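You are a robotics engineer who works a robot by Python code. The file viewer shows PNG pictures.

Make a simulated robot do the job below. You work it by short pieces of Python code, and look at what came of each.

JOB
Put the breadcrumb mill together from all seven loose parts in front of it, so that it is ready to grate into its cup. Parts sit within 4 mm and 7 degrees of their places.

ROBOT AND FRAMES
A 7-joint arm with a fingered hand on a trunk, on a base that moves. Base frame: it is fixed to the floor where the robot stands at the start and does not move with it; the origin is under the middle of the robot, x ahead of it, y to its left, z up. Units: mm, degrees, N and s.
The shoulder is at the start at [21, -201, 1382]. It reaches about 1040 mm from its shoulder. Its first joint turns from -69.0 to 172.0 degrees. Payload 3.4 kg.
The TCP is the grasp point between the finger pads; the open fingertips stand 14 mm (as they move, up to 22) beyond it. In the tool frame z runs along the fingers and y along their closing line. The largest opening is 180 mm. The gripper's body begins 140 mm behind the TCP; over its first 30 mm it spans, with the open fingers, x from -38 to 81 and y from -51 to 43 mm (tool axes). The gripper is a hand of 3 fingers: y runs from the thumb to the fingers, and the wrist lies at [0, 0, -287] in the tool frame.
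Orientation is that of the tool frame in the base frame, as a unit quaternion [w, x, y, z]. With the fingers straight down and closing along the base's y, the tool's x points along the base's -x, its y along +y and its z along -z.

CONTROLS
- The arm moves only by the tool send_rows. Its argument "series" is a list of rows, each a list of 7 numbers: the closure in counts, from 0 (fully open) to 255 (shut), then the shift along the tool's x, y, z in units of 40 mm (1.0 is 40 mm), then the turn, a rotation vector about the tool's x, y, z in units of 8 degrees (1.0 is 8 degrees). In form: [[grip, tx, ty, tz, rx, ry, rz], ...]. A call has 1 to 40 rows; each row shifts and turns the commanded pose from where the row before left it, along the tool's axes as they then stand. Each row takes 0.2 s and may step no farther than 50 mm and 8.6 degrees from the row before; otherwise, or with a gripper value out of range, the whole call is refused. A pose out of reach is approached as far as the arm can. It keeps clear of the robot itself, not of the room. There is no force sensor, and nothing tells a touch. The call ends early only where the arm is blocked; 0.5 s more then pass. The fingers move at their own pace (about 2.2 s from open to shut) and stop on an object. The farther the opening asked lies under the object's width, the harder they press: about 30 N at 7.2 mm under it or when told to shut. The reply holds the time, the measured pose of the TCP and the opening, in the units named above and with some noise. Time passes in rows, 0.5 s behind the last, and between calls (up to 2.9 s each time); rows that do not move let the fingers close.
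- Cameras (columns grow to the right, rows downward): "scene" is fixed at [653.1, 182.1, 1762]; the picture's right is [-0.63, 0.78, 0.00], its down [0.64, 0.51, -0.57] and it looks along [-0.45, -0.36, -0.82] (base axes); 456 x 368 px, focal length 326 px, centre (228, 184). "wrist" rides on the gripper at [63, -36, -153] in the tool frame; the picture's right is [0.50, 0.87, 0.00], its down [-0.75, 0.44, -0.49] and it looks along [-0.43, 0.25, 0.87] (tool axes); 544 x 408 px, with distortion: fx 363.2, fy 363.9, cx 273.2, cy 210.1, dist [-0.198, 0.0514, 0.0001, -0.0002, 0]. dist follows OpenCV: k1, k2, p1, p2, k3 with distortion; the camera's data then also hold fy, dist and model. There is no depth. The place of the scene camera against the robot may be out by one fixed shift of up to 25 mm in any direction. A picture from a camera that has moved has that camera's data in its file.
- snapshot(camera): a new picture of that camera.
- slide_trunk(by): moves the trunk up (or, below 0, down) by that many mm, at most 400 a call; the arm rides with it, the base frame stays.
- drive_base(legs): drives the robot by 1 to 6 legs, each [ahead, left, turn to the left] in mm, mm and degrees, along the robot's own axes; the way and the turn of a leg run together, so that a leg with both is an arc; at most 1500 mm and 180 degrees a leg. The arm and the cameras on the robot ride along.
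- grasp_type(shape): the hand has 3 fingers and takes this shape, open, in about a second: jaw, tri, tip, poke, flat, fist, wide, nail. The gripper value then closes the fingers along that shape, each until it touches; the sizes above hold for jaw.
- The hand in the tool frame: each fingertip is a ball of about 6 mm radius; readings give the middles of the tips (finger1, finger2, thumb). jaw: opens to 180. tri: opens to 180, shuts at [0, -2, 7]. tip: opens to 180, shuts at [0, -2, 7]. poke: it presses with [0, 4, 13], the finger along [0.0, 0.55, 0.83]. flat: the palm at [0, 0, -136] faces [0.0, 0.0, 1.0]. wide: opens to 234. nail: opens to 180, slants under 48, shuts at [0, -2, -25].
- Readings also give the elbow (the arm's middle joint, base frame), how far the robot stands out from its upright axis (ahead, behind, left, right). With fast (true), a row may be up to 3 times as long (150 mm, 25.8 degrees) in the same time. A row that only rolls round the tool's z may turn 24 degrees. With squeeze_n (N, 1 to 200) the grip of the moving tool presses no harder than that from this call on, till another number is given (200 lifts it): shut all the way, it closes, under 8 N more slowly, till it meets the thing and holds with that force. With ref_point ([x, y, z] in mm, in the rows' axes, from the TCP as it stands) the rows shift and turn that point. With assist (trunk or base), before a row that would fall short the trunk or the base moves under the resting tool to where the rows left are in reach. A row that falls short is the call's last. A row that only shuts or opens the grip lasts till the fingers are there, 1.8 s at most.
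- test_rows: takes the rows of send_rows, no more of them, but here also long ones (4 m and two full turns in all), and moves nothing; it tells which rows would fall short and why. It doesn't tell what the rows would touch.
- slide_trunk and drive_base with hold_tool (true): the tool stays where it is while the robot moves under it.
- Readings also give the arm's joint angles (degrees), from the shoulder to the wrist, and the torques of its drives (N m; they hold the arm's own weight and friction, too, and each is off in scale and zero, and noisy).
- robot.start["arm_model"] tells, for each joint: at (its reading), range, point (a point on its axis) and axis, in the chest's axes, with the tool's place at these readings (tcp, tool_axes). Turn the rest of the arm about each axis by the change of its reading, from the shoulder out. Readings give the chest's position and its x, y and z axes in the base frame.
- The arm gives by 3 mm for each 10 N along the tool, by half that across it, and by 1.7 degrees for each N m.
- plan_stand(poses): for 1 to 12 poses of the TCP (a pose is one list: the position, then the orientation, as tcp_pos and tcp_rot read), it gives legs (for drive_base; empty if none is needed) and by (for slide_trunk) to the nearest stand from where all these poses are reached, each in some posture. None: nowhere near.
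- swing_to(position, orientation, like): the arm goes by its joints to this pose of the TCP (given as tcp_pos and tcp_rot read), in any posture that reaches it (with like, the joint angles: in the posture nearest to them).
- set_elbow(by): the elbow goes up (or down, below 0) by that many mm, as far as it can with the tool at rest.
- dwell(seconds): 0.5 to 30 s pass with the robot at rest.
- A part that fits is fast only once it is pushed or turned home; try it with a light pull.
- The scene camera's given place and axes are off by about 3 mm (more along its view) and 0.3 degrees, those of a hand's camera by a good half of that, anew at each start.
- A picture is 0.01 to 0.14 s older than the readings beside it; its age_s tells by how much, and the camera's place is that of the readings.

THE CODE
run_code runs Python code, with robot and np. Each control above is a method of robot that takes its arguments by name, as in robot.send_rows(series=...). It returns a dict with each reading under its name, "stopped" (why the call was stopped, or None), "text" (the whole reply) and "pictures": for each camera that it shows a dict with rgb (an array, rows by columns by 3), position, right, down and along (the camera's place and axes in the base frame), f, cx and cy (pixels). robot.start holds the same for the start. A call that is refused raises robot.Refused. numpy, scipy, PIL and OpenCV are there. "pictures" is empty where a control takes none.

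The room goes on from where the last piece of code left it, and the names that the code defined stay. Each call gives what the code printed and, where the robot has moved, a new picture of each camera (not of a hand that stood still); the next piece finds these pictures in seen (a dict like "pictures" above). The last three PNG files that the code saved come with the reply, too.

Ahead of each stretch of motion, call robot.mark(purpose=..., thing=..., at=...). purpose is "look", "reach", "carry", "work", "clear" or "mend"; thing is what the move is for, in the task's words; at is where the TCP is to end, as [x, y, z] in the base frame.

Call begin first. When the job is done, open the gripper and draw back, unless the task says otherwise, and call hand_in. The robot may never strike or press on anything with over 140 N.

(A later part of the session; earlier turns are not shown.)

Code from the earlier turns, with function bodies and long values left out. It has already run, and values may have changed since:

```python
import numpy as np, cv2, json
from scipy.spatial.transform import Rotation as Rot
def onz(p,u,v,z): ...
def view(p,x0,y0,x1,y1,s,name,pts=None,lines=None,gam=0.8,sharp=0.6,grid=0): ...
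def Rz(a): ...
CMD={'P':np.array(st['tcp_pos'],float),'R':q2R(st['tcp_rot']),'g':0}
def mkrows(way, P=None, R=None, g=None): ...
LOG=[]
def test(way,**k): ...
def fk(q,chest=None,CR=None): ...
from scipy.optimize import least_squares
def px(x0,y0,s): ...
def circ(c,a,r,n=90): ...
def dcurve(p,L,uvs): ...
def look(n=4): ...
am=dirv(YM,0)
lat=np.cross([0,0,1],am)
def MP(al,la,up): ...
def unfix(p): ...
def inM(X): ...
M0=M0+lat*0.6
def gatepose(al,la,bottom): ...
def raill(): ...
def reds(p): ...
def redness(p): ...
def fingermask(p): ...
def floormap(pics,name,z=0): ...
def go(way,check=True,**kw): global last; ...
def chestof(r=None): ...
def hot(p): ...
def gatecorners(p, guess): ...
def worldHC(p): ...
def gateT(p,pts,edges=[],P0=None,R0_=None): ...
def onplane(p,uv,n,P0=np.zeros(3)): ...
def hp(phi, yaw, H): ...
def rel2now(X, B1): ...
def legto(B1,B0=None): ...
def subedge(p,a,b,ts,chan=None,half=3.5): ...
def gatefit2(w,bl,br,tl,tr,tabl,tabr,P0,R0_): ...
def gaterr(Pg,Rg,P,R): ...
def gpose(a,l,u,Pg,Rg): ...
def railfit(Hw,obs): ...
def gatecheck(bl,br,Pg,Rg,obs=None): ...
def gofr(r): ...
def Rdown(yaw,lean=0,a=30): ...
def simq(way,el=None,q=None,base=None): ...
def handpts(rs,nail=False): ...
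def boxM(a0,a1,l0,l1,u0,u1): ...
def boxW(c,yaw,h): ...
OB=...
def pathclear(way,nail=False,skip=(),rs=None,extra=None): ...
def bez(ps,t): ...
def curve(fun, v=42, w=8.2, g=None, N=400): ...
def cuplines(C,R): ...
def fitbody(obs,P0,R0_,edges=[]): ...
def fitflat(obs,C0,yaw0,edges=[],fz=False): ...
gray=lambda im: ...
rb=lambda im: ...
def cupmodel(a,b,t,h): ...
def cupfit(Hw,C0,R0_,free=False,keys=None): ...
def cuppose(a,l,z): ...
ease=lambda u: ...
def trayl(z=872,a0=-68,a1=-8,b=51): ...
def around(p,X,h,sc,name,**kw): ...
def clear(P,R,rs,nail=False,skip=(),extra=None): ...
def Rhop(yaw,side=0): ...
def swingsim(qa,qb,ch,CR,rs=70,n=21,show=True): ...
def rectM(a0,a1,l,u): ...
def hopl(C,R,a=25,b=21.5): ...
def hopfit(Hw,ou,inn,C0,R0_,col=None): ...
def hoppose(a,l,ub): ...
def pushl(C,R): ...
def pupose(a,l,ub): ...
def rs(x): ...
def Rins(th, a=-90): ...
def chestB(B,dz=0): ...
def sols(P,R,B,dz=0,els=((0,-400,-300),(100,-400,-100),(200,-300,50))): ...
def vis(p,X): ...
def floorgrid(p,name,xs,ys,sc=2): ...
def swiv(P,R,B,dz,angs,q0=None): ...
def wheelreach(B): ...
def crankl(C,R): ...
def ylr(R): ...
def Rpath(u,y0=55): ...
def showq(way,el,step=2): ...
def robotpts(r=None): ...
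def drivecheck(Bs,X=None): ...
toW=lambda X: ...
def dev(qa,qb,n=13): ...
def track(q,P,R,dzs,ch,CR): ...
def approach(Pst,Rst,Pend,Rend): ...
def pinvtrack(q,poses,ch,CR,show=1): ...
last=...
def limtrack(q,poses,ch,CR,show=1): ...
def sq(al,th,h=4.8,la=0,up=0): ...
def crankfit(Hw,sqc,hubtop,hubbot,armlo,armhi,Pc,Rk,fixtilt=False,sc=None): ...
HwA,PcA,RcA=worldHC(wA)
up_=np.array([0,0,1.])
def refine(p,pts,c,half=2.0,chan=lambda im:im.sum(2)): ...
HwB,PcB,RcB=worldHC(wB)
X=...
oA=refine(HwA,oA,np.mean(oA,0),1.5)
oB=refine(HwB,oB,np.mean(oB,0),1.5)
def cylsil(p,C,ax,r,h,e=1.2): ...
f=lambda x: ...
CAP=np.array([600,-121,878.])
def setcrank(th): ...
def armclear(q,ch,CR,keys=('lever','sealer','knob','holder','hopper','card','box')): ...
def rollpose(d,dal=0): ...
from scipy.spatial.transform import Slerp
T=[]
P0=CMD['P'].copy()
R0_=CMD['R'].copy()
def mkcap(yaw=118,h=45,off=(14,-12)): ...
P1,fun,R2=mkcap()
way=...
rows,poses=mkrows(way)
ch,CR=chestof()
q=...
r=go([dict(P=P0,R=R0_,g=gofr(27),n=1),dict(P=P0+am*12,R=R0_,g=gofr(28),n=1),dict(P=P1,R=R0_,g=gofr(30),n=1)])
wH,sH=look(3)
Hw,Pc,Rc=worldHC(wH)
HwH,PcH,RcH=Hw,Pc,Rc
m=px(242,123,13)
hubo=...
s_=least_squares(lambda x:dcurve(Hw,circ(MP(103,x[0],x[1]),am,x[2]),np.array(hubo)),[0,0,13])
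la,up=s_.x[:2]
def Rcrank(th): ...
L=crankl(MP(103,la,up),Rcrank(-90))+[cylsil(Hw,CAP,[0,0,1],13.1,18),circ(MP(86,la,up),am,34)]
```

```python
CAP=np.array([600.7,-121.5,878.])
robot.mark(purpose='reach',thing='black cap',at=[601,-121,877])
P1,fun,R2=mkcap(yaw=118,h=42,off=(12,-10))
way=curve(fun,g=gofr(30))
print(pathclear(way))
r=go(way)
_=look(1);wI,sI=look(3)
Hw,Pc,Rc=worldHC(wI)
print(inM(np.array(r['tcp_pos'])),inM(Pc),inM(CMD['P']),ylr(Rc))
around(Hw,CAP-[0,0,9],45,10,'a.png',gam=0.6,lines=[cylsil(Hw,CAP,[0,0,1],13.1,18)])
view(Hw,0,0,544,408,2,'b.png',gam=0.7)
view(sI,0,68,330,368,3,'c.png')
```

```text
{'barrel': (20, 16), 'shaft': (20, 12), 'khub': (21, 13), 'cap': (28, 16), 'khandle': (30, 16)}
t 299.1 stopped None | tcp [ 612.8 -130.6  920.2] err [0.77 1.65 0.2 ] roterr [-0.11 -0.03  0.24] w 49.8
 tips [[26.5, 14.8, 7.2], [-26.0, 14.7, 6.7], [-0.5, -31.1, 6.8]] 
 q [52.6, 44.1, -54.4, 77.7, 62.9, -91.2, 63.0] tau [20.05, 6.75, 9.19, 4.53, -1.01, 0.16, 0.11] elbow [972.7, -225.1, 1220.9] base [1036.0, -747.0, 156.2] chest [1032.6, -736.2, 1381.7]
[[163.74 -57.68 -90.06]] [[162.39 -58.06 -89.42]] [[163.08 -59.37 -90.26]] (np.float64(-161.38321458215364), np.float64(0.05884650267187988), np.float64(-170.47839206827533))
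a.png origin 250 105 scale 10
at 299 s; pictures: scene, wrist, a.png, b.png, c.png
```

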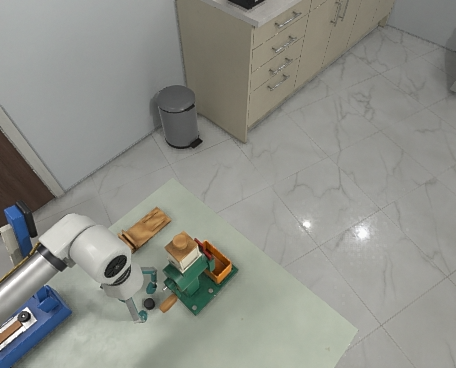

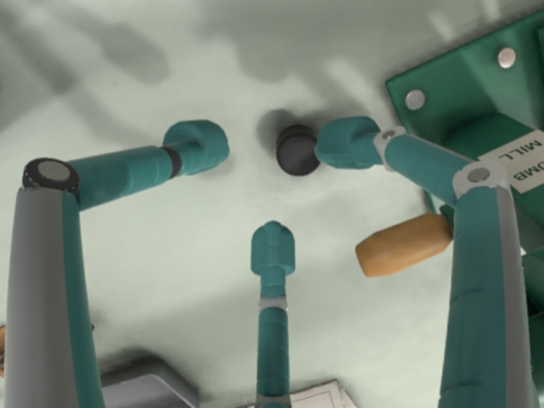

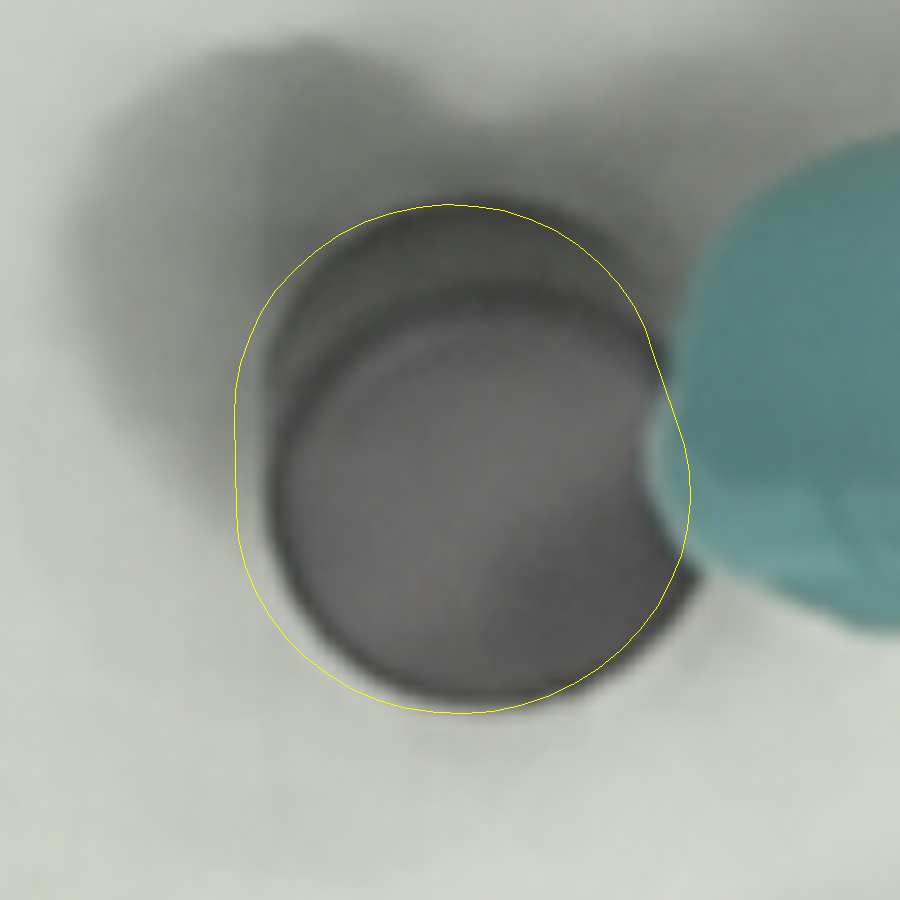

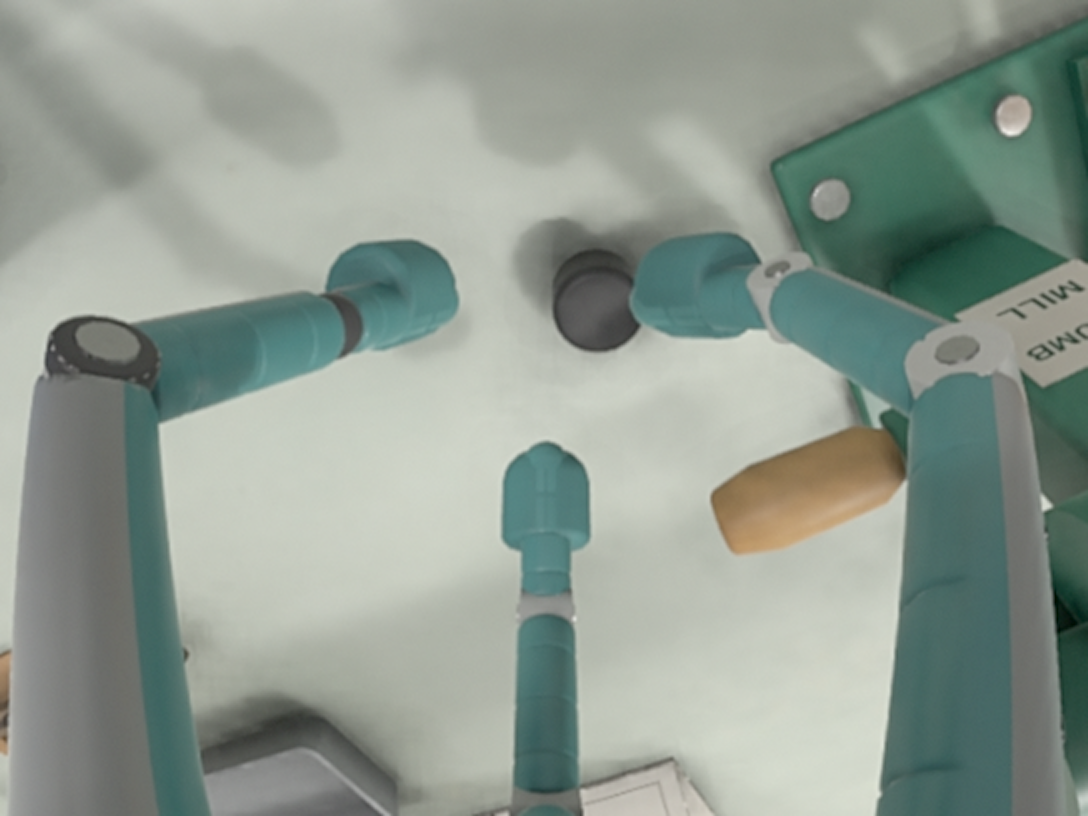

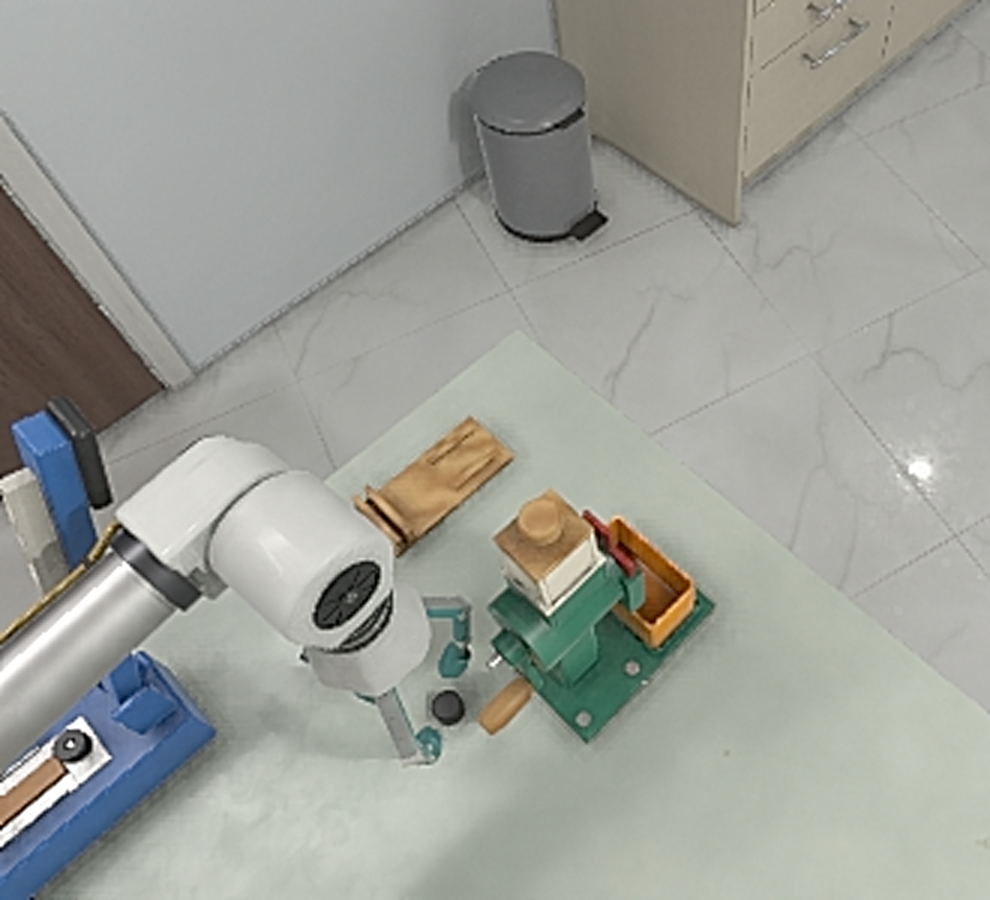

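```python
m=px(250,105,10)
oI=[m(*p) for p in [(265,480),(275,560),(320,640),(400,695),(490,708),(580,690),(650,650),(700,580),(262,380),(300,280),(380,215),(480,195),(570,218)]]
oI2=refine(Hw,oI[:8],np.mean(oI,0),1.5);oI=np.vstack([oI2,np.array(oI[8:])])
f=lambda x:dcurve(Hw,cylsil(Hw,np.array([x[0],x[1],878]),[0,0,1],x[2],18),oI)
s_=least_squares(f,[601,-120,13],loss='soft_l1',f_scale=.5);print(s_.x.round(2),s_.fun.round(1))
# joint fit with the horizontal views for the height
mh=px(350,338,13)
oH=refine(HwH,[mh(*p) for p in [(415,175),(300,215),(205,310),(157,450),(175,580),(250,660),(380,725),(500,778),(620,750),(720,660),(768,520),(765,400)]],np.array(mh(460,470)),1.2)
g_=lambda x:np.concatenate([dcurve(H_,cylsil(H_,x[:3],[0,0,1],x[3],x[4]),o_) for H_,o_ in((HwA,oA),(HwB,oB),(HwH,oH),(Hw,oI))])
s2=least_squares(g_,[601,-121,878,13,18]);print(s2.x.round(2),np.abs(s2.fun).max())
print(np.array(r['tcp_pos']),Pc,CMD['P'])
CAP=np.array([s_.x[0],s_.x[1],878.])
OB['cap']=(CAP-[0,0,9],np.eye(3),np.array([13,13,9.]));setcrank(-87)
err=(np.array(r['tcp_pos'])+Pc)/2-CMD['P'];print(err)
Pg=CAP+[0,0,-0.5]-np.r_[err[:2]*0.5,0]
way=[dict(P=Pg+np.r_[(CMD['P']-Pg)[:2]*0.3,27],R=R2,n=1),dict(P=Pg+[0,0,14],R=R2,n=1),dict(P=Pg,R=R2,n=2)]
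print(Pg,pathclear(way),test(way))
```

```text
[ 599.03 -120.94   13.33] [-0.1 -0.2  0.   0.1 -0.   0.2 -0.  -0.  -0.1  0.3  0.3  0.  -0.4]
[ 599.71 -121.22  877.15   13.44   17.68] 2.990252170374214
[ 612.8 -130.6  920.2] [ 611.43 -130.89  920.84] [ 612.03 -132.25  920.  ]
[0.08 1.5  0.52]
[ 598.99 -121.69  877.5 ] {'table': (3, 3), 'cap': (5, 2), 'barrel': (12, 1), 'shaft': (12, 3), 'khandle': (15, 1)} every row is in reach
fingertips at the last pose, as now bent (base frame): [[569.0, -121.0, 870.0], [615.0, -97.0, 870.0], [614.0, -150.0, 870.0]]
at 299 s; pictures: scene, wrist
```

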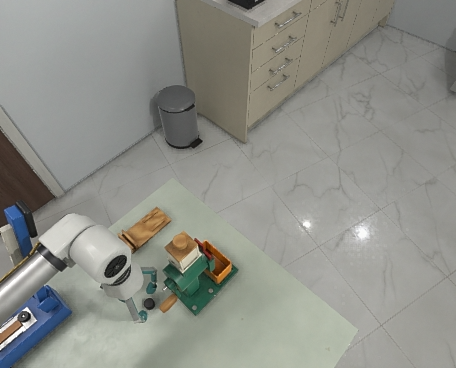

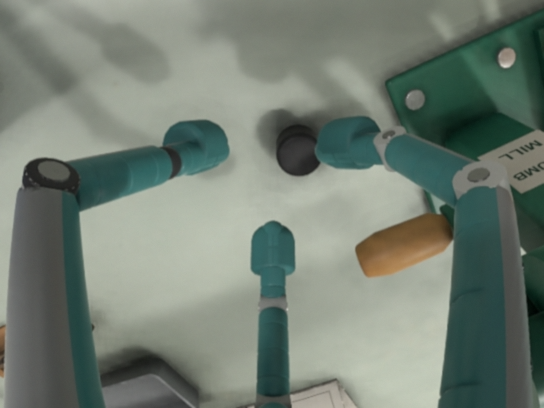

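```python
Pg=np.array([599.4,-121.7,877.2])
way=[dict(P=Pg+np.r_[(CMD['P']-Pg)[:2]*0.3,27],R=R2,n=1),dict(P=Pg+[0,0,14],R=R2,n=1),dict(P=Pg,R=R2,n=2)]
r=go(way)
_=look(1);wJ,sJ=look(3)
Hw,Pc,Rc=worldHC(wJ)
print(r['tcp_pos'],Pc,CMD['P'],ylr(Rc))
around(Hw,CAP-[0,0,5],95,5,'a.png',gam=0.6,lines=[cylsil(Hw,CAP,[0,0,1],13.3,18),cylsil(Hw,Pc,[0,0,1],13.3,18)])
view(Hw,0,0,544,408,2,'b.png',gam=0.7)
```

```text
t 300.4 stopped None | tcp [ 598.5 -122.1  877.3] err [-0.9 -0.4  0.1] roterr [-0.25  0.06  0.24] w 49.8
 tips [[26.5, 14.8, 7.2], [-26.0, 14.7, 6.7], [-0.5, -31.1, 6.8]] 
 q [52.8, 39.4, -55.9, 67.6, 60.9, -86.5, 58.6] tau [21.09, 7.23, 8.73, 4.35, -1.03, 0.09, 0.12] elbow [948.5, -242.5, 1209.4] base [1036.0, -747.1, 156.2] chest [1032.6, -736.2, 1381.7]
[598.5, -122.1, 877.3] [ 597.6  -121.17  877.88] [ 599.4 -121.7  877.2] (np.float64(-82.28334229355113), np.float64(0.12729291021539837), np.float64(110.44171307161325))
a.png origin 174 86 scale 5
at 300 s; pictures: scene, wrist, a.png, b.png
```

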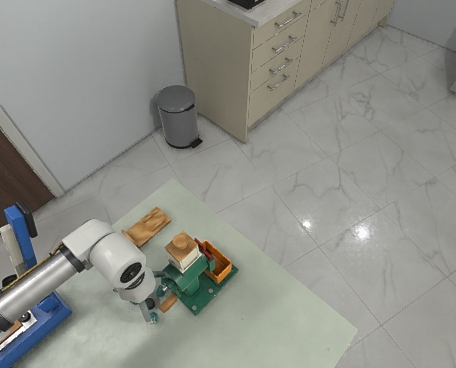

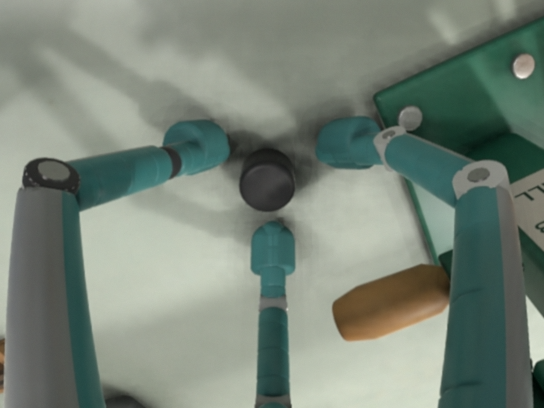

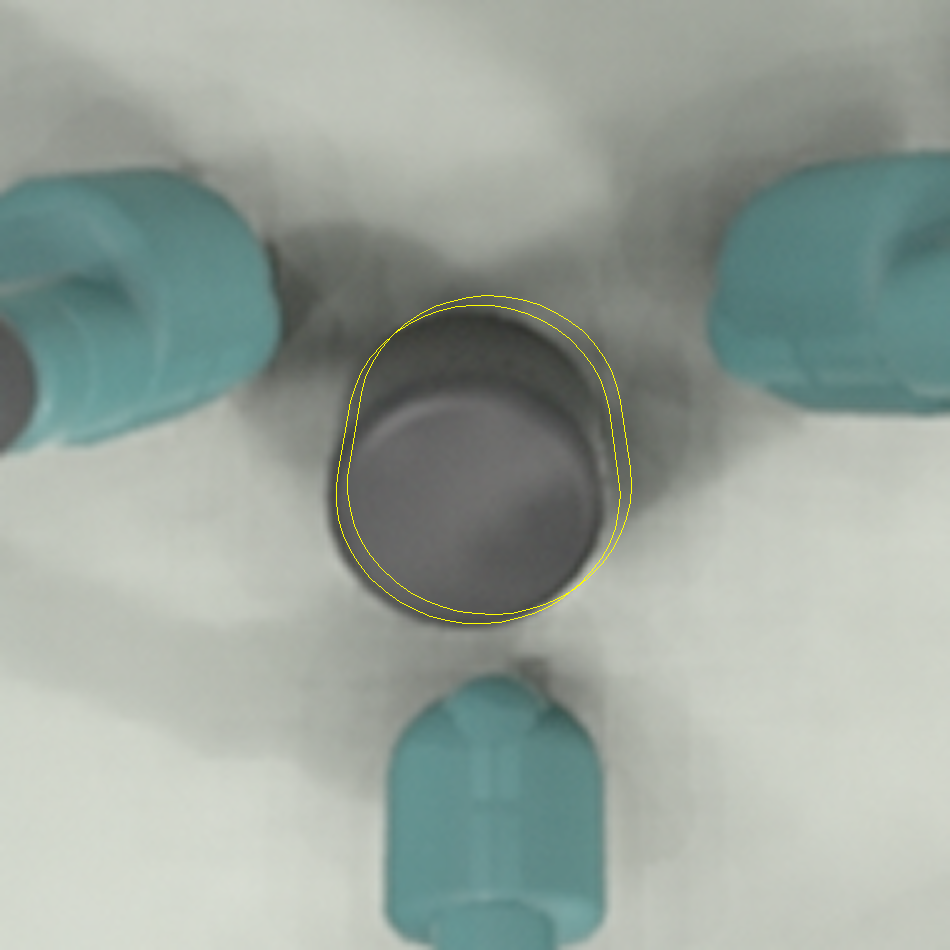

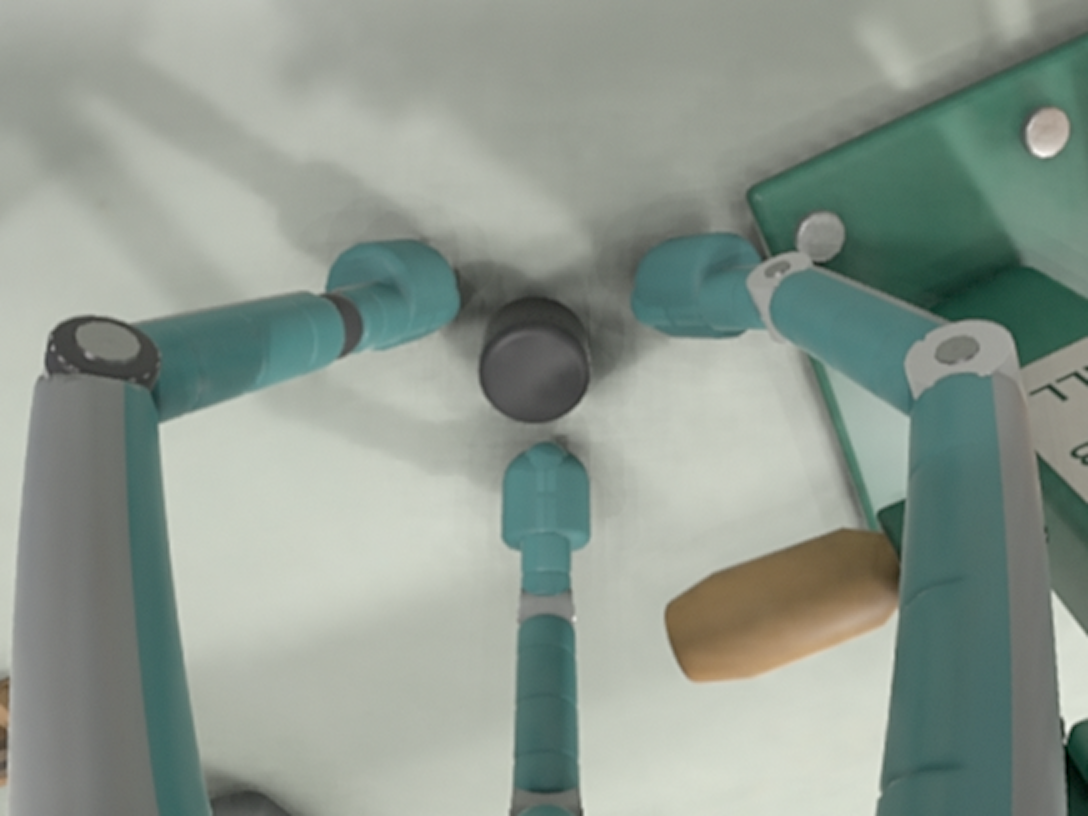

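```python
rt=Hw['right'].copy();rt[2]=0;rt/=np.linalg.norm(rt);dn=np.cross(-up_,rt)*1.0
print(rt,dn,Hw['down'])
Pg2=CMD['P']-rt*1.8+dn*0.5
r=go([dict(P=Pg2,R=R2,g=gofr(24),n=1),dict(P=Pg2,R=R2,g=238,n=1)],squeeze_n=28)
_=look(1);wK,sK=look(3)
Hw,Pc,Rc=worldHC(wK)
print(r['tcp_pos'],Pc,CMD['P'],ylr(Rc))
around(Hw,CAP-[0,0,5],60,8,'a.png',gam=0.6,lines=[cylsil(Hw,Pc,[0,0,1],13.3,18)])
```

```text
[-0.85  0.52  0.  ] [ 0.52  0.85 -0.  ] [0.46 0.74 0.49]
t 301.7 stopped None | tcp [ 600.  -124.5  876. ] err [-1.2  -2.28 -1.2 ] roterr [-0.25  0.06  0.24] w 24.8
 tips [[14.3, 7.8, 6.1], [-13.1, 9.7, 6.8], [-0.3, -14.1, 4.8]] 
 q [52.4, 39.7, -55.8, 68.4, 60.8, -86.5, 59.0] tau [21.28, 6.07, 9.01, 3.88, -0.91, 0.05, 0.05] elbow [950.6, -242.0, 1203.1] base [1036.1, -747.1, 156.2] chest [1032.5, -736.2, 1381.7]
[600.0, -124.5, 876.0] [ 599.1  -122.94  876.82] [ 601.2  -122.22  877.2 ] (np.float64(-168.78227733662405), np.float64(0.09630747307548491), np.float64(-163.14632580248067))
a.png origin 213 124 scale 8
at 302 s; pictures: scene, wrist, a.png
```

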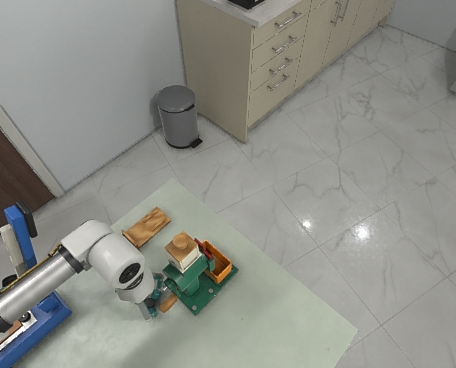

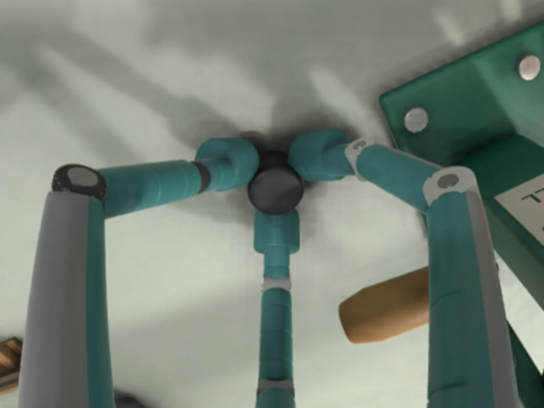

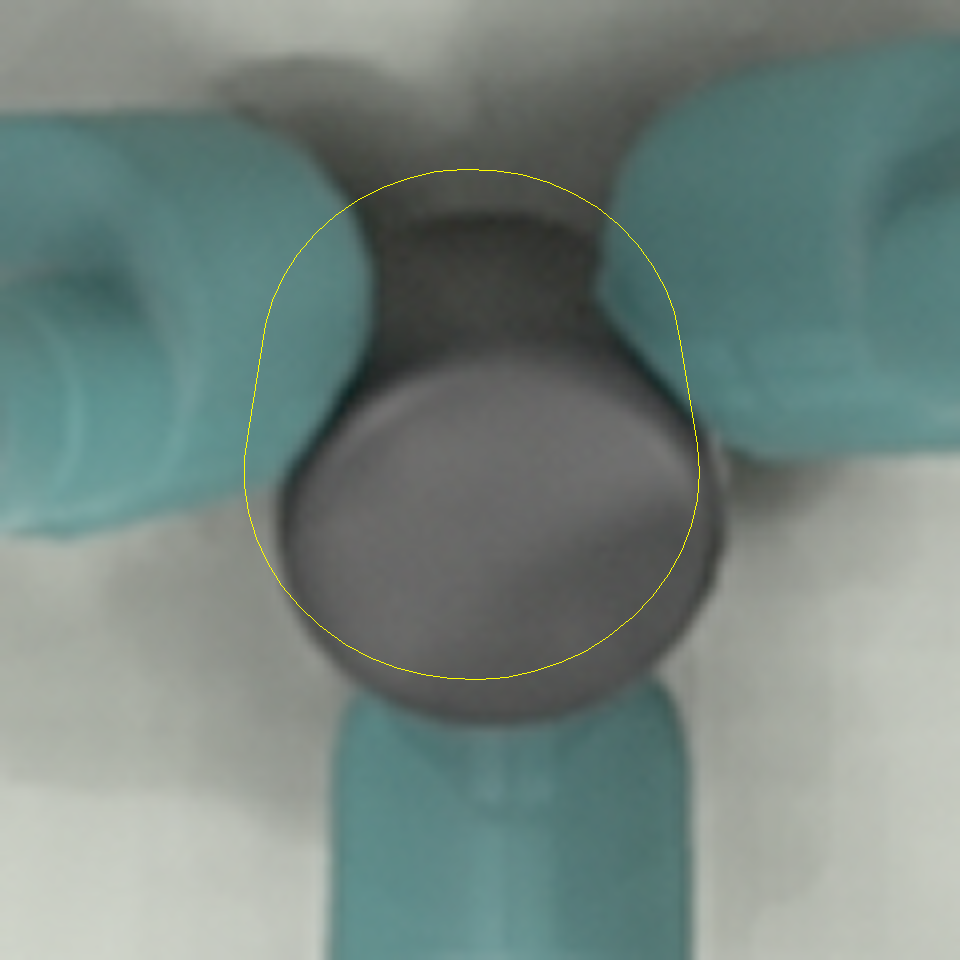

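```python
HwK,PcK,RcK=Hw,Pc,Rc
m=px(213,124,8)
oK=[m(*p) for p in [(278,530),(292,600),(330,660),(400,708),(495,726),(590,708),(660,665),(705,600),(724,520),(712,455)]]
oK=refine(Hw,oK,np.array(m(500,530)),1.5)
oKb=refine(Hw,[m(*p) for p in [(420,222),(490,212),(560,220)]],np.array(m(500,430)),1.5)
f=lambda x:dcurve(Hw,cylsil(Hw,np.array([x[0],x[1],877.8]),[0,0,1],x[2],x[3]),np.vstack([oK,oKb]))
s_=least_squares(f,[601,-120,13,18],loss='soft_l1',f_scale=.5);print(s_.x.round(2),s_.fun.round(1))
capT=Rc.T@(np.array([s_.x[0],s_.x[1],877.8])-Pc);print('cap top in tool',capT,'axis',Rc.T@up_)
exc=np.array([[0,0,8,14.]])
Pl=CMD['P'].copy()
def mkins(th,al=172,la=-2,up=0,bump=0):
    R3=Rins(th);P2=Pl+am*12-lat*10+up_*42;P3=MP(al,la,up)
    sl=Slerp([0,1],Rot.from_matrix([R2,R3]))
    ctrl=[P2,P2+am*45-lat*30+up_*50,P3+am*35-lat*5,P3]
    def fun(t):
        b=(1-t)**3*ctrl[0]+3*(1-t)**2*t*ctrl[1]+3*(1-t)*t*t*ctrl[2]+t**3*ctrl[3]
        s=np.clip((t-0.07)/0.88,0,1)
        return b,Rz(bump*np.sin(np.pi*s**2))@sl(s).as_matrix()
    return [dict(P=Pl+up_*12+am*1-lat*1,R=R2,n=1),dict(P=P2,R=R2,n=1)]+curve(fun)
for th in(28,0,-30):
    way=mkins(th);print(th,len(way),test(way)[:200],pathclear(way,rs=17,extra=exc,skip=('cap','table')))
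    rows,poses=mkrows(way);ch,CR=chestof();q=np.array(last['joint angles'])
    for i,(P,R,g) in enumerate(poses):
        q=limtrack(q,[(P,R,g)],ch,CR,show=0)
        if i%3==0 or i==len(poses)-1: print('  ',i,inM(P)[0].round(),q.round(),fk(q,ch,CR)[2][3].round(),armclear(q,ch,CR))
    limtrack(q,[(MP(118,-2,-2),Rins(th),0)],ch,CR)
```

```text
[ 599.33 -119.65   13.2    19.95] [-0.2  0.   0.2  0.2 -0.1 -0.3 -0.   0.1  0.4 -0.3  0.7 -0.2 -0.2]
cap top in tool [-1.75  2.79 -0.99] axis [ 0.  0. -1.]
28 14 every row is in reach
fingertips at the last pose, as now bent (base frame): [[618.0, -76.0, 1025.0], [618.0, -61.0, 1003.0], [619.0, -88.0, 1003.0]] {'barrel': (16, 0), 'khandle': (17, 0), 'shaft': (22, 0), 'khub': (23, 0), 'post': (30, 0)}
   0 [ 153.  -51. -121.] [ 53.  41. -55.  69.  61. -87.  59.] [ 950. -237. 1209.] [('knob', 95), ('lever', 109)]
   3 [185. -66. -63.] [ 42.  56. -47.  96.  64. -80.  68.] [1060. -202. 1223.] [('lever', 131), ('knob', 202)]
   6 [197. -52. -35.] [ 21.  73. -38. 110.  62. -45.  73.] [1174. -192. 1268.] [('lever', 171), ('sealer', 303)]
   9 [196. -27. -13.] [ -5.  76. -25. 106.  44.  -7.  85.] [1224. -205. 1275.] [('lever', 220), ('holder', 246)]
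   12 [183.  -7.  -2.] [ -7.  63. -23.  93.  39.  20.  79.] [1222. -242. 1192.] [('holder', 147), ('sealer', 206)]
   13 [172.  -2.   0.] [ -2.  59. -27.  86.  38.  28.  79.] [1203. -250. 1168.] [('holder', 114), ('sealer', 187)]
[ 571.  -72. 1008.] [ 10.  54. -34.  80.  36.  26.  81.] [1155. -248. 1152.] e 0.0
0 14 every row is in reach
fingertips at the last pose, as now bent (base frame): [[619.0, -68.0, 1024.0], [618.0, -65.0, 997.0], [619.0, -89.0, 1010.0]] {'barrel': (16, 0), 'khandle': (17, 0), 'shaft': (22, 0), 'khub': (23, 0), 'post': (30, 0)}
   0 [ 153.  -51. -121.] [ 53.  41. -55.  69.  61. -87.  59.] [ 950. -237. 1209.] [('knob', 95), ('lever', 109)]
   3 [185. -66. -63.] [ 42.  56. -45.  94.  67. -80.  69.] [1058. -202. 1222.] [('lever', 143), ('knob', 199)]
   6 [197. -52. -35.] [ 21.  72. -33. 106.  75. -47.  72.] [1170. -193. 1262.] [('lever', 196), ('knob', 304)]
   9 [196. -27. -13.] [  3.  78. -26. 105.  98. -12.  55.] [1213. -196. 1293.] [('lever', 240), ('holder', 244)]
   12 [183.  -7.  -2.] [ -9.  47.  10.  94. 121. -27.  13.] [1216. -294. 1123.] [('holder', 146), ('sealer', 174)]
   13 [172.  -2.   0.] [ -5.  38.  14.  89. 124. -32.   5.] [1187. -325. 1084.] [('holder', 114), ('sealer', 132)]
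[ 571.  -72. 1008.] [  4.  37.   8.  83. 121. -31.   6.] [1140. -314. 1082.] e 0.0
-30 16 every row is in reach
fingertips at the last pose, as now bent (base frame): [[619.0, -62.0, 1018.0], [617.0, -73.0, 993.0], [619.0, -88.0, 1017.0]] {'barrel': (16, 0), 'khandle': (17, 0), 'shaft': (22, 0), 'khub': (23, 0), 'post': (30, 0)}
   0 [ 153.  -51. -121.] [ 53.  41. -55.  69.  61. -87.  59.] [ 950. -237. 1209.] [('knob', 95), ('lever', 109)]
   3 [183. -66. -66.] [ 44.  54. -45.  90.  69. -84.  69.] [1041. -205. 1220.] [('lever', 148), ('knob', 184)]
   6 [195. -56. -41.] [ 27.  66. -32.  99.  82. -60.  72.] [1138. -195. 1241.] [('lever', 207), ('knob', 277)]
   9 [198. -37. -20.] [  8.  73. -20. 100. 101. -34.  65.] [1197. -199. 1264.] [('lever', 253), ('holder', 269)]
   12 [191. -16.  -6.] [ -7.  62.  -0.  95. 122. -27.  45.] [1222. -238. 1199.] [('holder', 196), ('box', 233)]
   15 [172.  -2.   0.] [ -5.  41.  12.  88. 130. -31.  32.] [1193. -315. 1095.] [('holder', 114), ('sealer', 141)]
[ 571.  -72. 1008.] [  4.  40.   5.  82. 127. -29.  33.] [1145. -303. 1091.] e 0.0
at 302 s; pictures: scene, wrist
```

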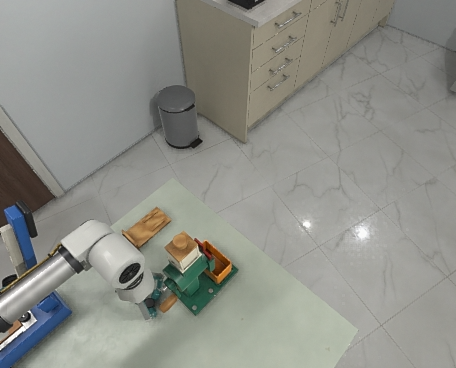

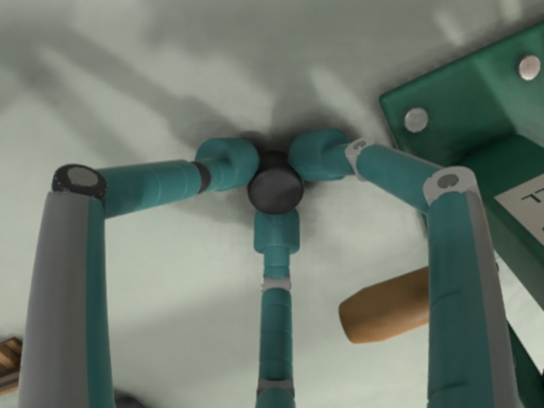

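```python
def mkins(th,al=168,la=-2,up=0,bump=0):
    R3=Rins(th);P2=Pl+am*12-lat*10+up_*42;P3=MP(al,la,up)
    sl=Slerp([0,1],Rot.from_matrix([R2,R3]))
    ctrl=[P2,P2+am*45-lat*30+up_*50,P3+am*45-lat*3,P3]
    def fun(t):
        b=(1-t)**3*ctrl[0]+3*(1-t)**2*t*ctrl[1]+3*(1-t)*t*t*ctrl[2]+t**3*ctrl[3]
        s=np.clip((t-0.07)/0.9,0,1)
        return b,Rz(bump*np.sin(np.pi*s**2))@sl(s).as_matrix()
    return [dict(P=Pl+up_*12+am*1-lat*1,R=R2,n=1),dict(P=P2,R=R2,n=1)]+curve(fun)
th=-78
d_=Rins(th)@capT;print('cap offset in mill frame',inM(M0+d_))
way=mkins(th,al=160,la=-1.7-d_@lat,up=-2-d_[2]);print(th,len(way),test(way)[:200],pathclear(way,rs=17,extra=exc,skip=('cap','table')))
rows,poses=mkrows(way);ch,CR=chestof();q=np.array(last['joint angles'])
for i,(P,R,g) in enumerate(poses):
    q=limtrack(q,[(P,R,g)],ch,CR,show=0)
    if i%2==0 or i==len(poses)-1: print('  ',i,inM(P)[0].round(),q.round(),fk(q,ch,CR)[2][3].round(),armclear(q,ch,CR))
w3=way
```

```text
cap offset in mill frame [[ 0.99 -1.14 -3.09]]
-78 19 every row is in reach
fingertips at the last pose, as now bent (base frame): [[608.0, -58.0, 1007.0], [605.0, -84.0, 998.0], [608.0, -76.0, 1024.0]] {'barrel': (16, 0), 'khandle': (17, 0), 'shaft': (20, 18), 'khub': (23, 4), 'post': (30, 0)}
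   0 [ 153.  -51. -121.] [ 53.  41. -55.  69.  61. -87.  59.] [ 950. -237. 1209.] [('knob', 95), ('lever', 109)]
   2 [176. -66. -76.] [ 50.  48. -50.  82.  66. -91.  66.] [ 994. -216. 1219.] [('lever', 130), ('knob', 144)]
   4 [186. -65. -60.] [ 44.  53. -42.  85.  76. -85.  71.] [1040. -205. 1221.] [('lever', 176), ('knob', 189)]
   6 [192. -59. -46.] [ 37.  58. -34.  86.  86. -77.  74.] [1083. -200. 1224.] [('lever', 221), ('knob', 236)]
   8 [195. -50. -33.] [ 28.  62. -26.  86.  97. -67.  76.] [1121. -200. 1225.] [('card', 258), ('lever', 260)]
   10 [195. -38. -22.] [ 19.  64. -18.  85. 109. -59.  76.] [1151. -205. 1222.] [('card', 228), ('holder', 275)]
   12 [192. -26. -13.] [  9.  63.  -9.  84. 119. -51.  75.] [1174. -217. 1208.] [('card', 208), ('holder', 239)]
   14 [185. -15.  -6.] [  2.  59.  -2.  84. 127. -44.  75.] [1189. -236. 1182.] [('holder', 197), ('card', 199)]
   16 [176.  -6.  -1.] [ -2.  52.   4.  85. 133. -36.  75.] [1195. -264. 1147.] [('holder', 152), ('box', 200)]
   18 [160.  -1.   1.] [ -3.  44.   8.  86. 136. -29.  76.] [1187. -297. 1108.] [('holder', 115), ('sealer', 153)]
at 302 s; pictures: scene, wrist
```

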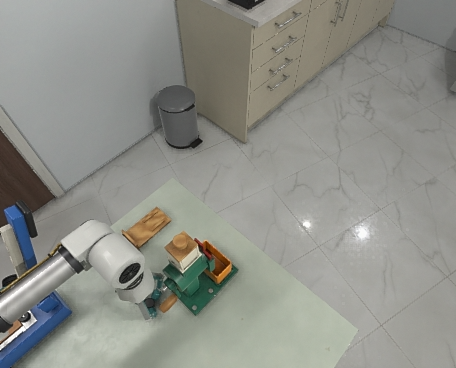

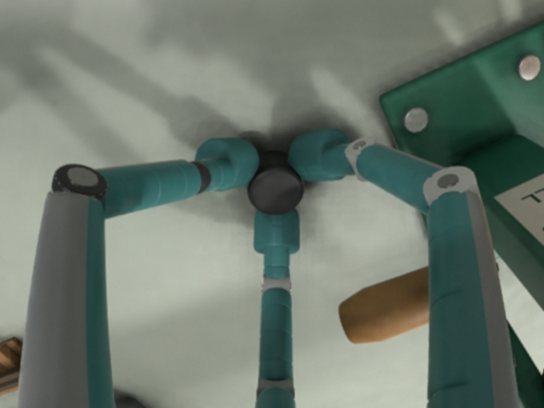

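```python
robot.mark(purpose='carry',thing='black cap',at=[round(float(x)) for x in MP(120,-1,1)])
r=go(w3)
_=look(1);wL,sL=look(4)
Hw,Pc,Rc=worldHC(wL)
print(inM(np.array(r['tcp_pos'])),inM(Pc),inM(CMD['P']),ylr(Rc))
view(Hw,235,115,315,225,9,'a.png',gam=0.5)
view(Hw,200,70,350,230,6,'b.png',gam=0.7)
around(sL,MP(130,0,0),35,13,'c.png')
```

```text
t 306.2 stopped None | tcp [ 613.6  -75.1 1009.3] err [ 0.86 -1.74 -2.05] roterr [-0.24 -0.15  0.27] w 12.2
 tips [[11.4, 5.5, 6.6], [-11.5, 5.0, 6.6], [-0.3, -12.4, 6.9]] 
 q [-3.7, 45.9, 5.8, 86.6, 139.7, -26.9, 73.7] tau [8.68, 15.66, 9.22, 6.39, 0.38, -0.03, 0.05] elbow [1194.9, -293.4, 1118.6] base [1036.1, -747.1, 156.2] chest [1034.5, -736.0, 1383.3]
[[160.97  -2.24  -0.96]] [[161.53  -2.05  -0.47]] [[160.    -0.56   1.09]] (np.float64(176.60887164669754), np.float64(89.85747644153598), np.float64(101.70305860647815))
c.png origin 122 259 scale 13
at 306 s; pictures: scene, wrist, a.png, b.png, c.png
```

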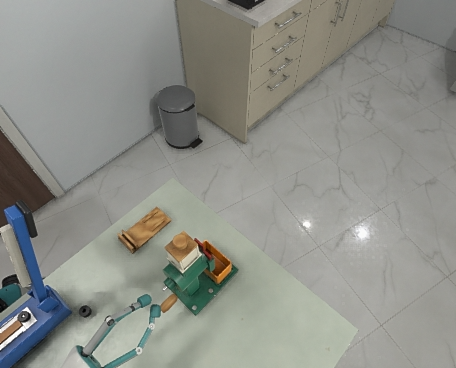

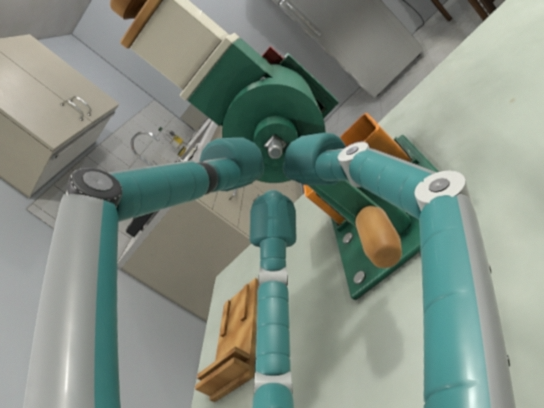

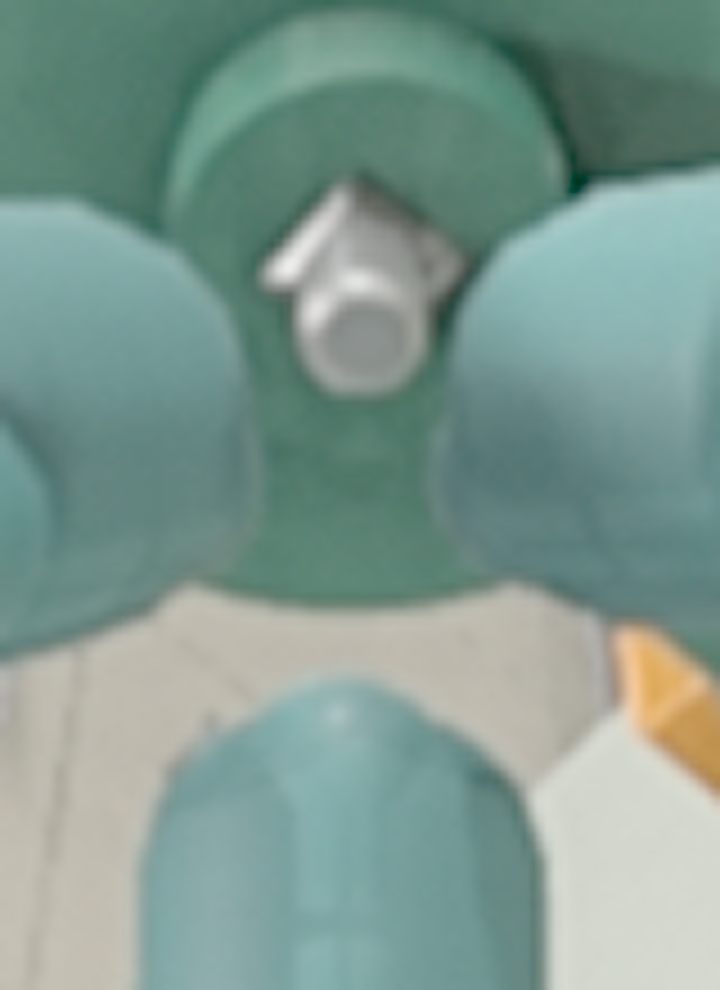

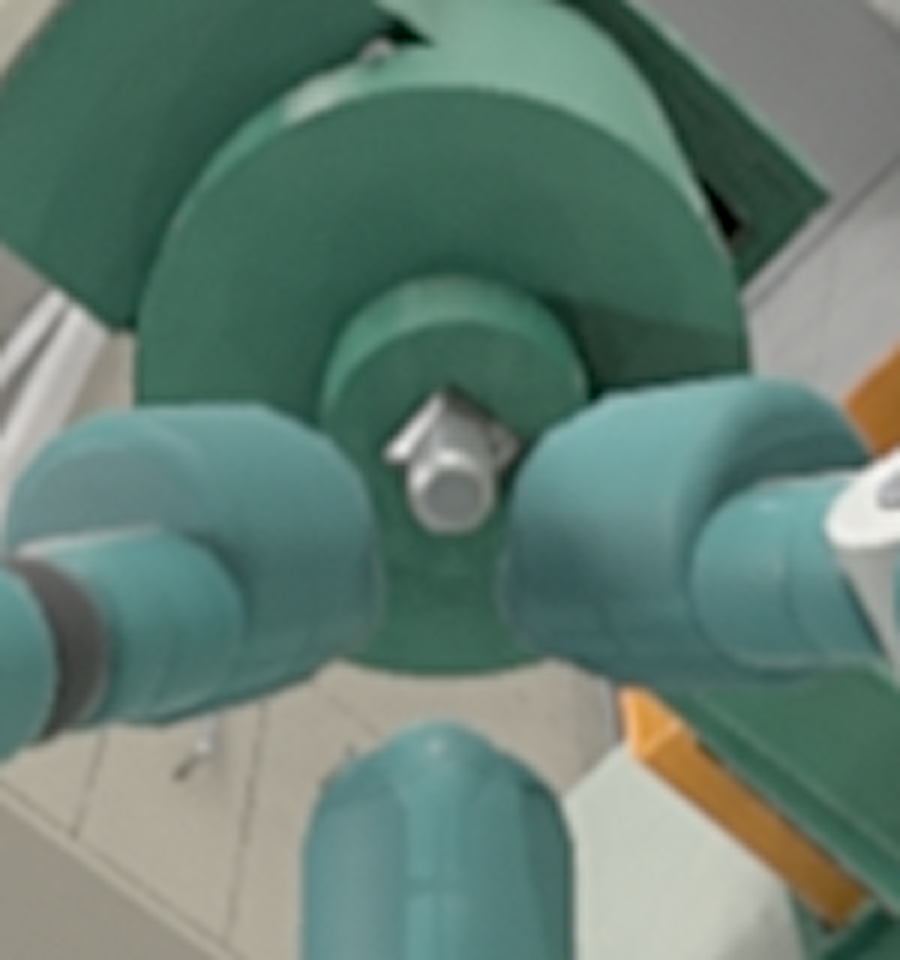

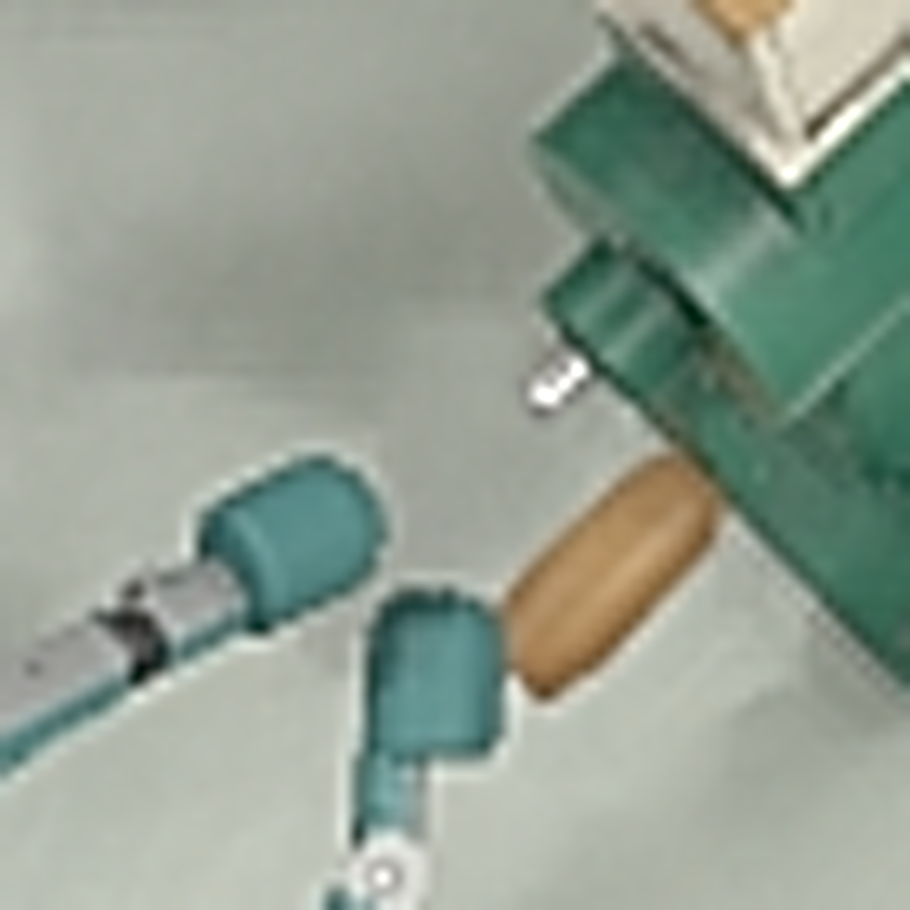

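```python
_,sM=look(8)
view(sM,60,286,110,336,18,'a.png',gam=0.5)
view(sM,0,200,240,368,4,'b.png',gam=0.8)
X=onz(sM,(85,311),869) if True else None
print(X)
```

```text
Traceback (most recent call last):
  File "code233", line 4, in <module>
    X=onz(sM,(85,311),869) if True else None
      ~~~^^^^^^^^^^^^^^^^^
TypeError: onz() missing 1 required positional argument: 'z'
at 306 s; pictures: a.png, b.png
```

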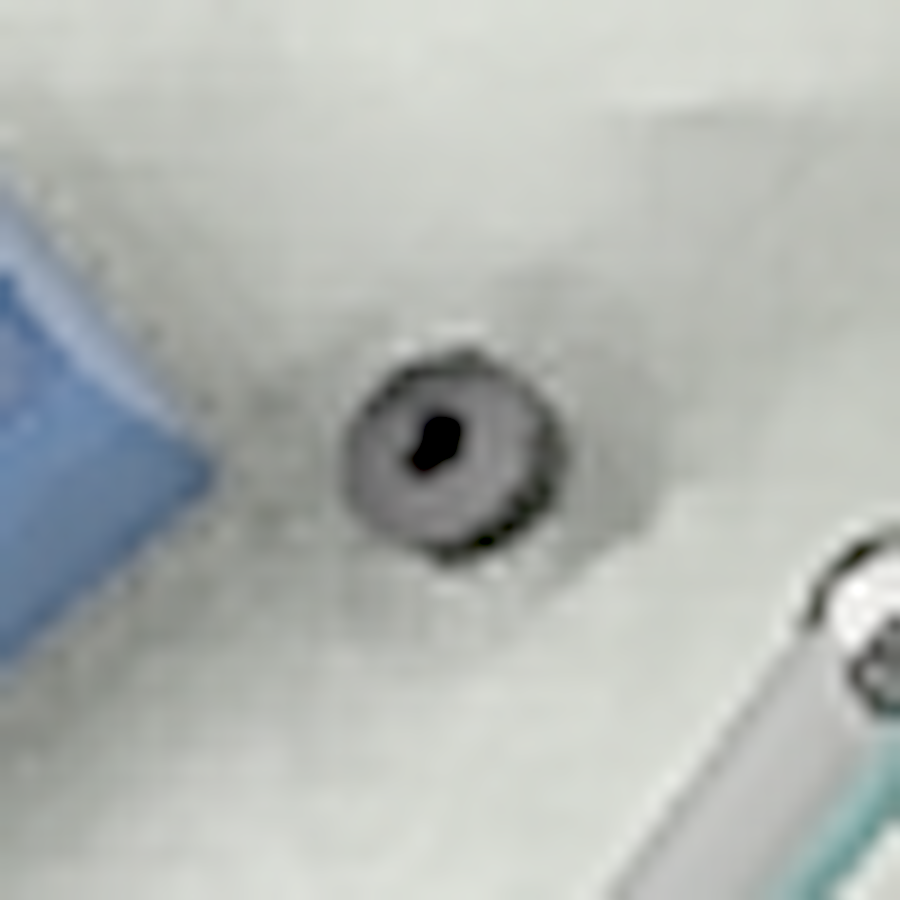

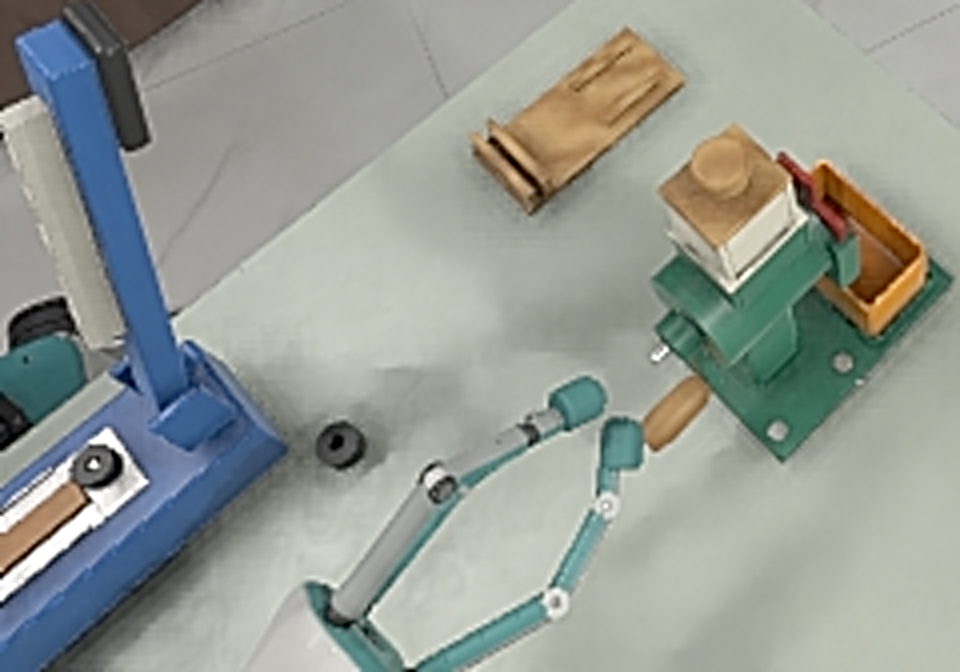

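```python
print(last['text'])
m=px(60,286,18)
oS=[m(*p) for p in [(345,460),(365,390),(420,355),(480,355),(540,400),(565,460),(545,520),(500,552),(450,566),(395,538),(360,505)]]
oS=refine(sM,oS,np.array(m(455,458)),1.2)
f=lambda x:dcurve(sM,cylsil(sM,np.array([x[0],x[1],878]),[0,0,1],x[2],18),oS)
X0=onz(sM,85,311,869);s_=least_squares(f,[X0[0],X0[1],13]);print(s_.x.round(2),s_.fun.round(1))
print('hole',onz(sM,*m(437,445),878))
# the same fit on the earlier, known place for the bias
mh=px(118,250,10)
oS0=refine(sH,[mh(*p) for p in [(260,540),(275,500),(315,482),(350,497),(370,540),(357,578),(318,598),(278,582)]],np.array(mh(315,540)),1.2)
s0=least_squares(lambda x:dcurve(sH,cylsil(sH,np.array([x[0],x[1],878]),[0,0,1],x[2],18),oS0),[600,-121,13]);print('old',s0.x.round(2))
def boxl(k):
    c,Rb,h=OB[k];V=lambda a,b,d:c+Rb@(h*np.array([a,b,d]));o=[]
    for d in(-1,1): o.append(np.array([V(a,b,d) for a,b in[(1,1),(1,-1),(-1,-1),(-1,1),(1,1)]]))
    for a,b in[(1,1),(1,-1),(-1,-1),(-1,1)]: o.append(np.array([V(a,b,-1),V(a,b,1)]))
    return o
view(sM,0,190,140,368,6,'b.png',lines=boxl('sealer')+boxl('lever')+[cylsil(sM,np.array([*s_.x[:2],878]),[0,0,1],13.3,18)])
print(onz(sM,*m(213,475),860),onz(sM,*m(213,475),880))
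for k in('holder','card','box','board','hopper','knob'):print(k,OB[k][0],OB[k][2])
```

```text
time: 306.2
tcp_pos: [613.6, -75.1, 1009.3]
tcp_rot: [0.561, -0.463, -0.536, 0.429]
width: 12.2
shape: jaw
fingertips: [[11.4, 5.5, 6.6], [-11.5, 5.0, 6.6], [-0.3, -12.4, 6.9]]
joint angles: [-3.7, 45.9, 5.8, 86.6, 139.7, -26.9, 73.7]
joint torques: [8.68, 15.66, 9.22, 6.39, 0.38, -0.03, 0.05]
elbow: [1194.9, -293.4, 1118.6]
joints allow a turn about the tool's z of: [110.0, -260.0]
trunk travel left (down, up): [-489.0, 54.0]
robot x, y, heading: [1036.1, -747.1, 156.2]
stands out: [673.0, 285.0, 270.0, 598.0]
chest position: [1034.5, -736.0, 1383.3]
chest axes: [[-0.9152, 0.403, -0.003], [-0.403, -0.9152, 0.006], [-0.0004, 0.0067, 1.0]]
[ 716.47 -235.85   13.27] [-0.2 -0.1 -0.   0.2 -0.1  0.2 -0.1 -0.2  0.1  0.1  0.1]
hole [ 716.2  -235.01  878.  ]
old [ 599.49 -121.05   12.99]
[ 740.45 -265.44  860.  ] [ 738.42 -255.27  880.  ]
holder [ 925. -100.  878.] [108.  28.  18.]
card [903. 160. 990.] [212.   8. 152.]
box [1210.  -30.  895.] [70. 55. 36.]
board [ 460. -294.  864.] [76.  35.5  4. ]
hopper [ 492.72  -65.07 1092.76] [25.7 21.7 25.5]
knob [ 492.52  -65.06 1133.76] [26.5 23.  16.5]
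at 306 s; pictures: b.png
```

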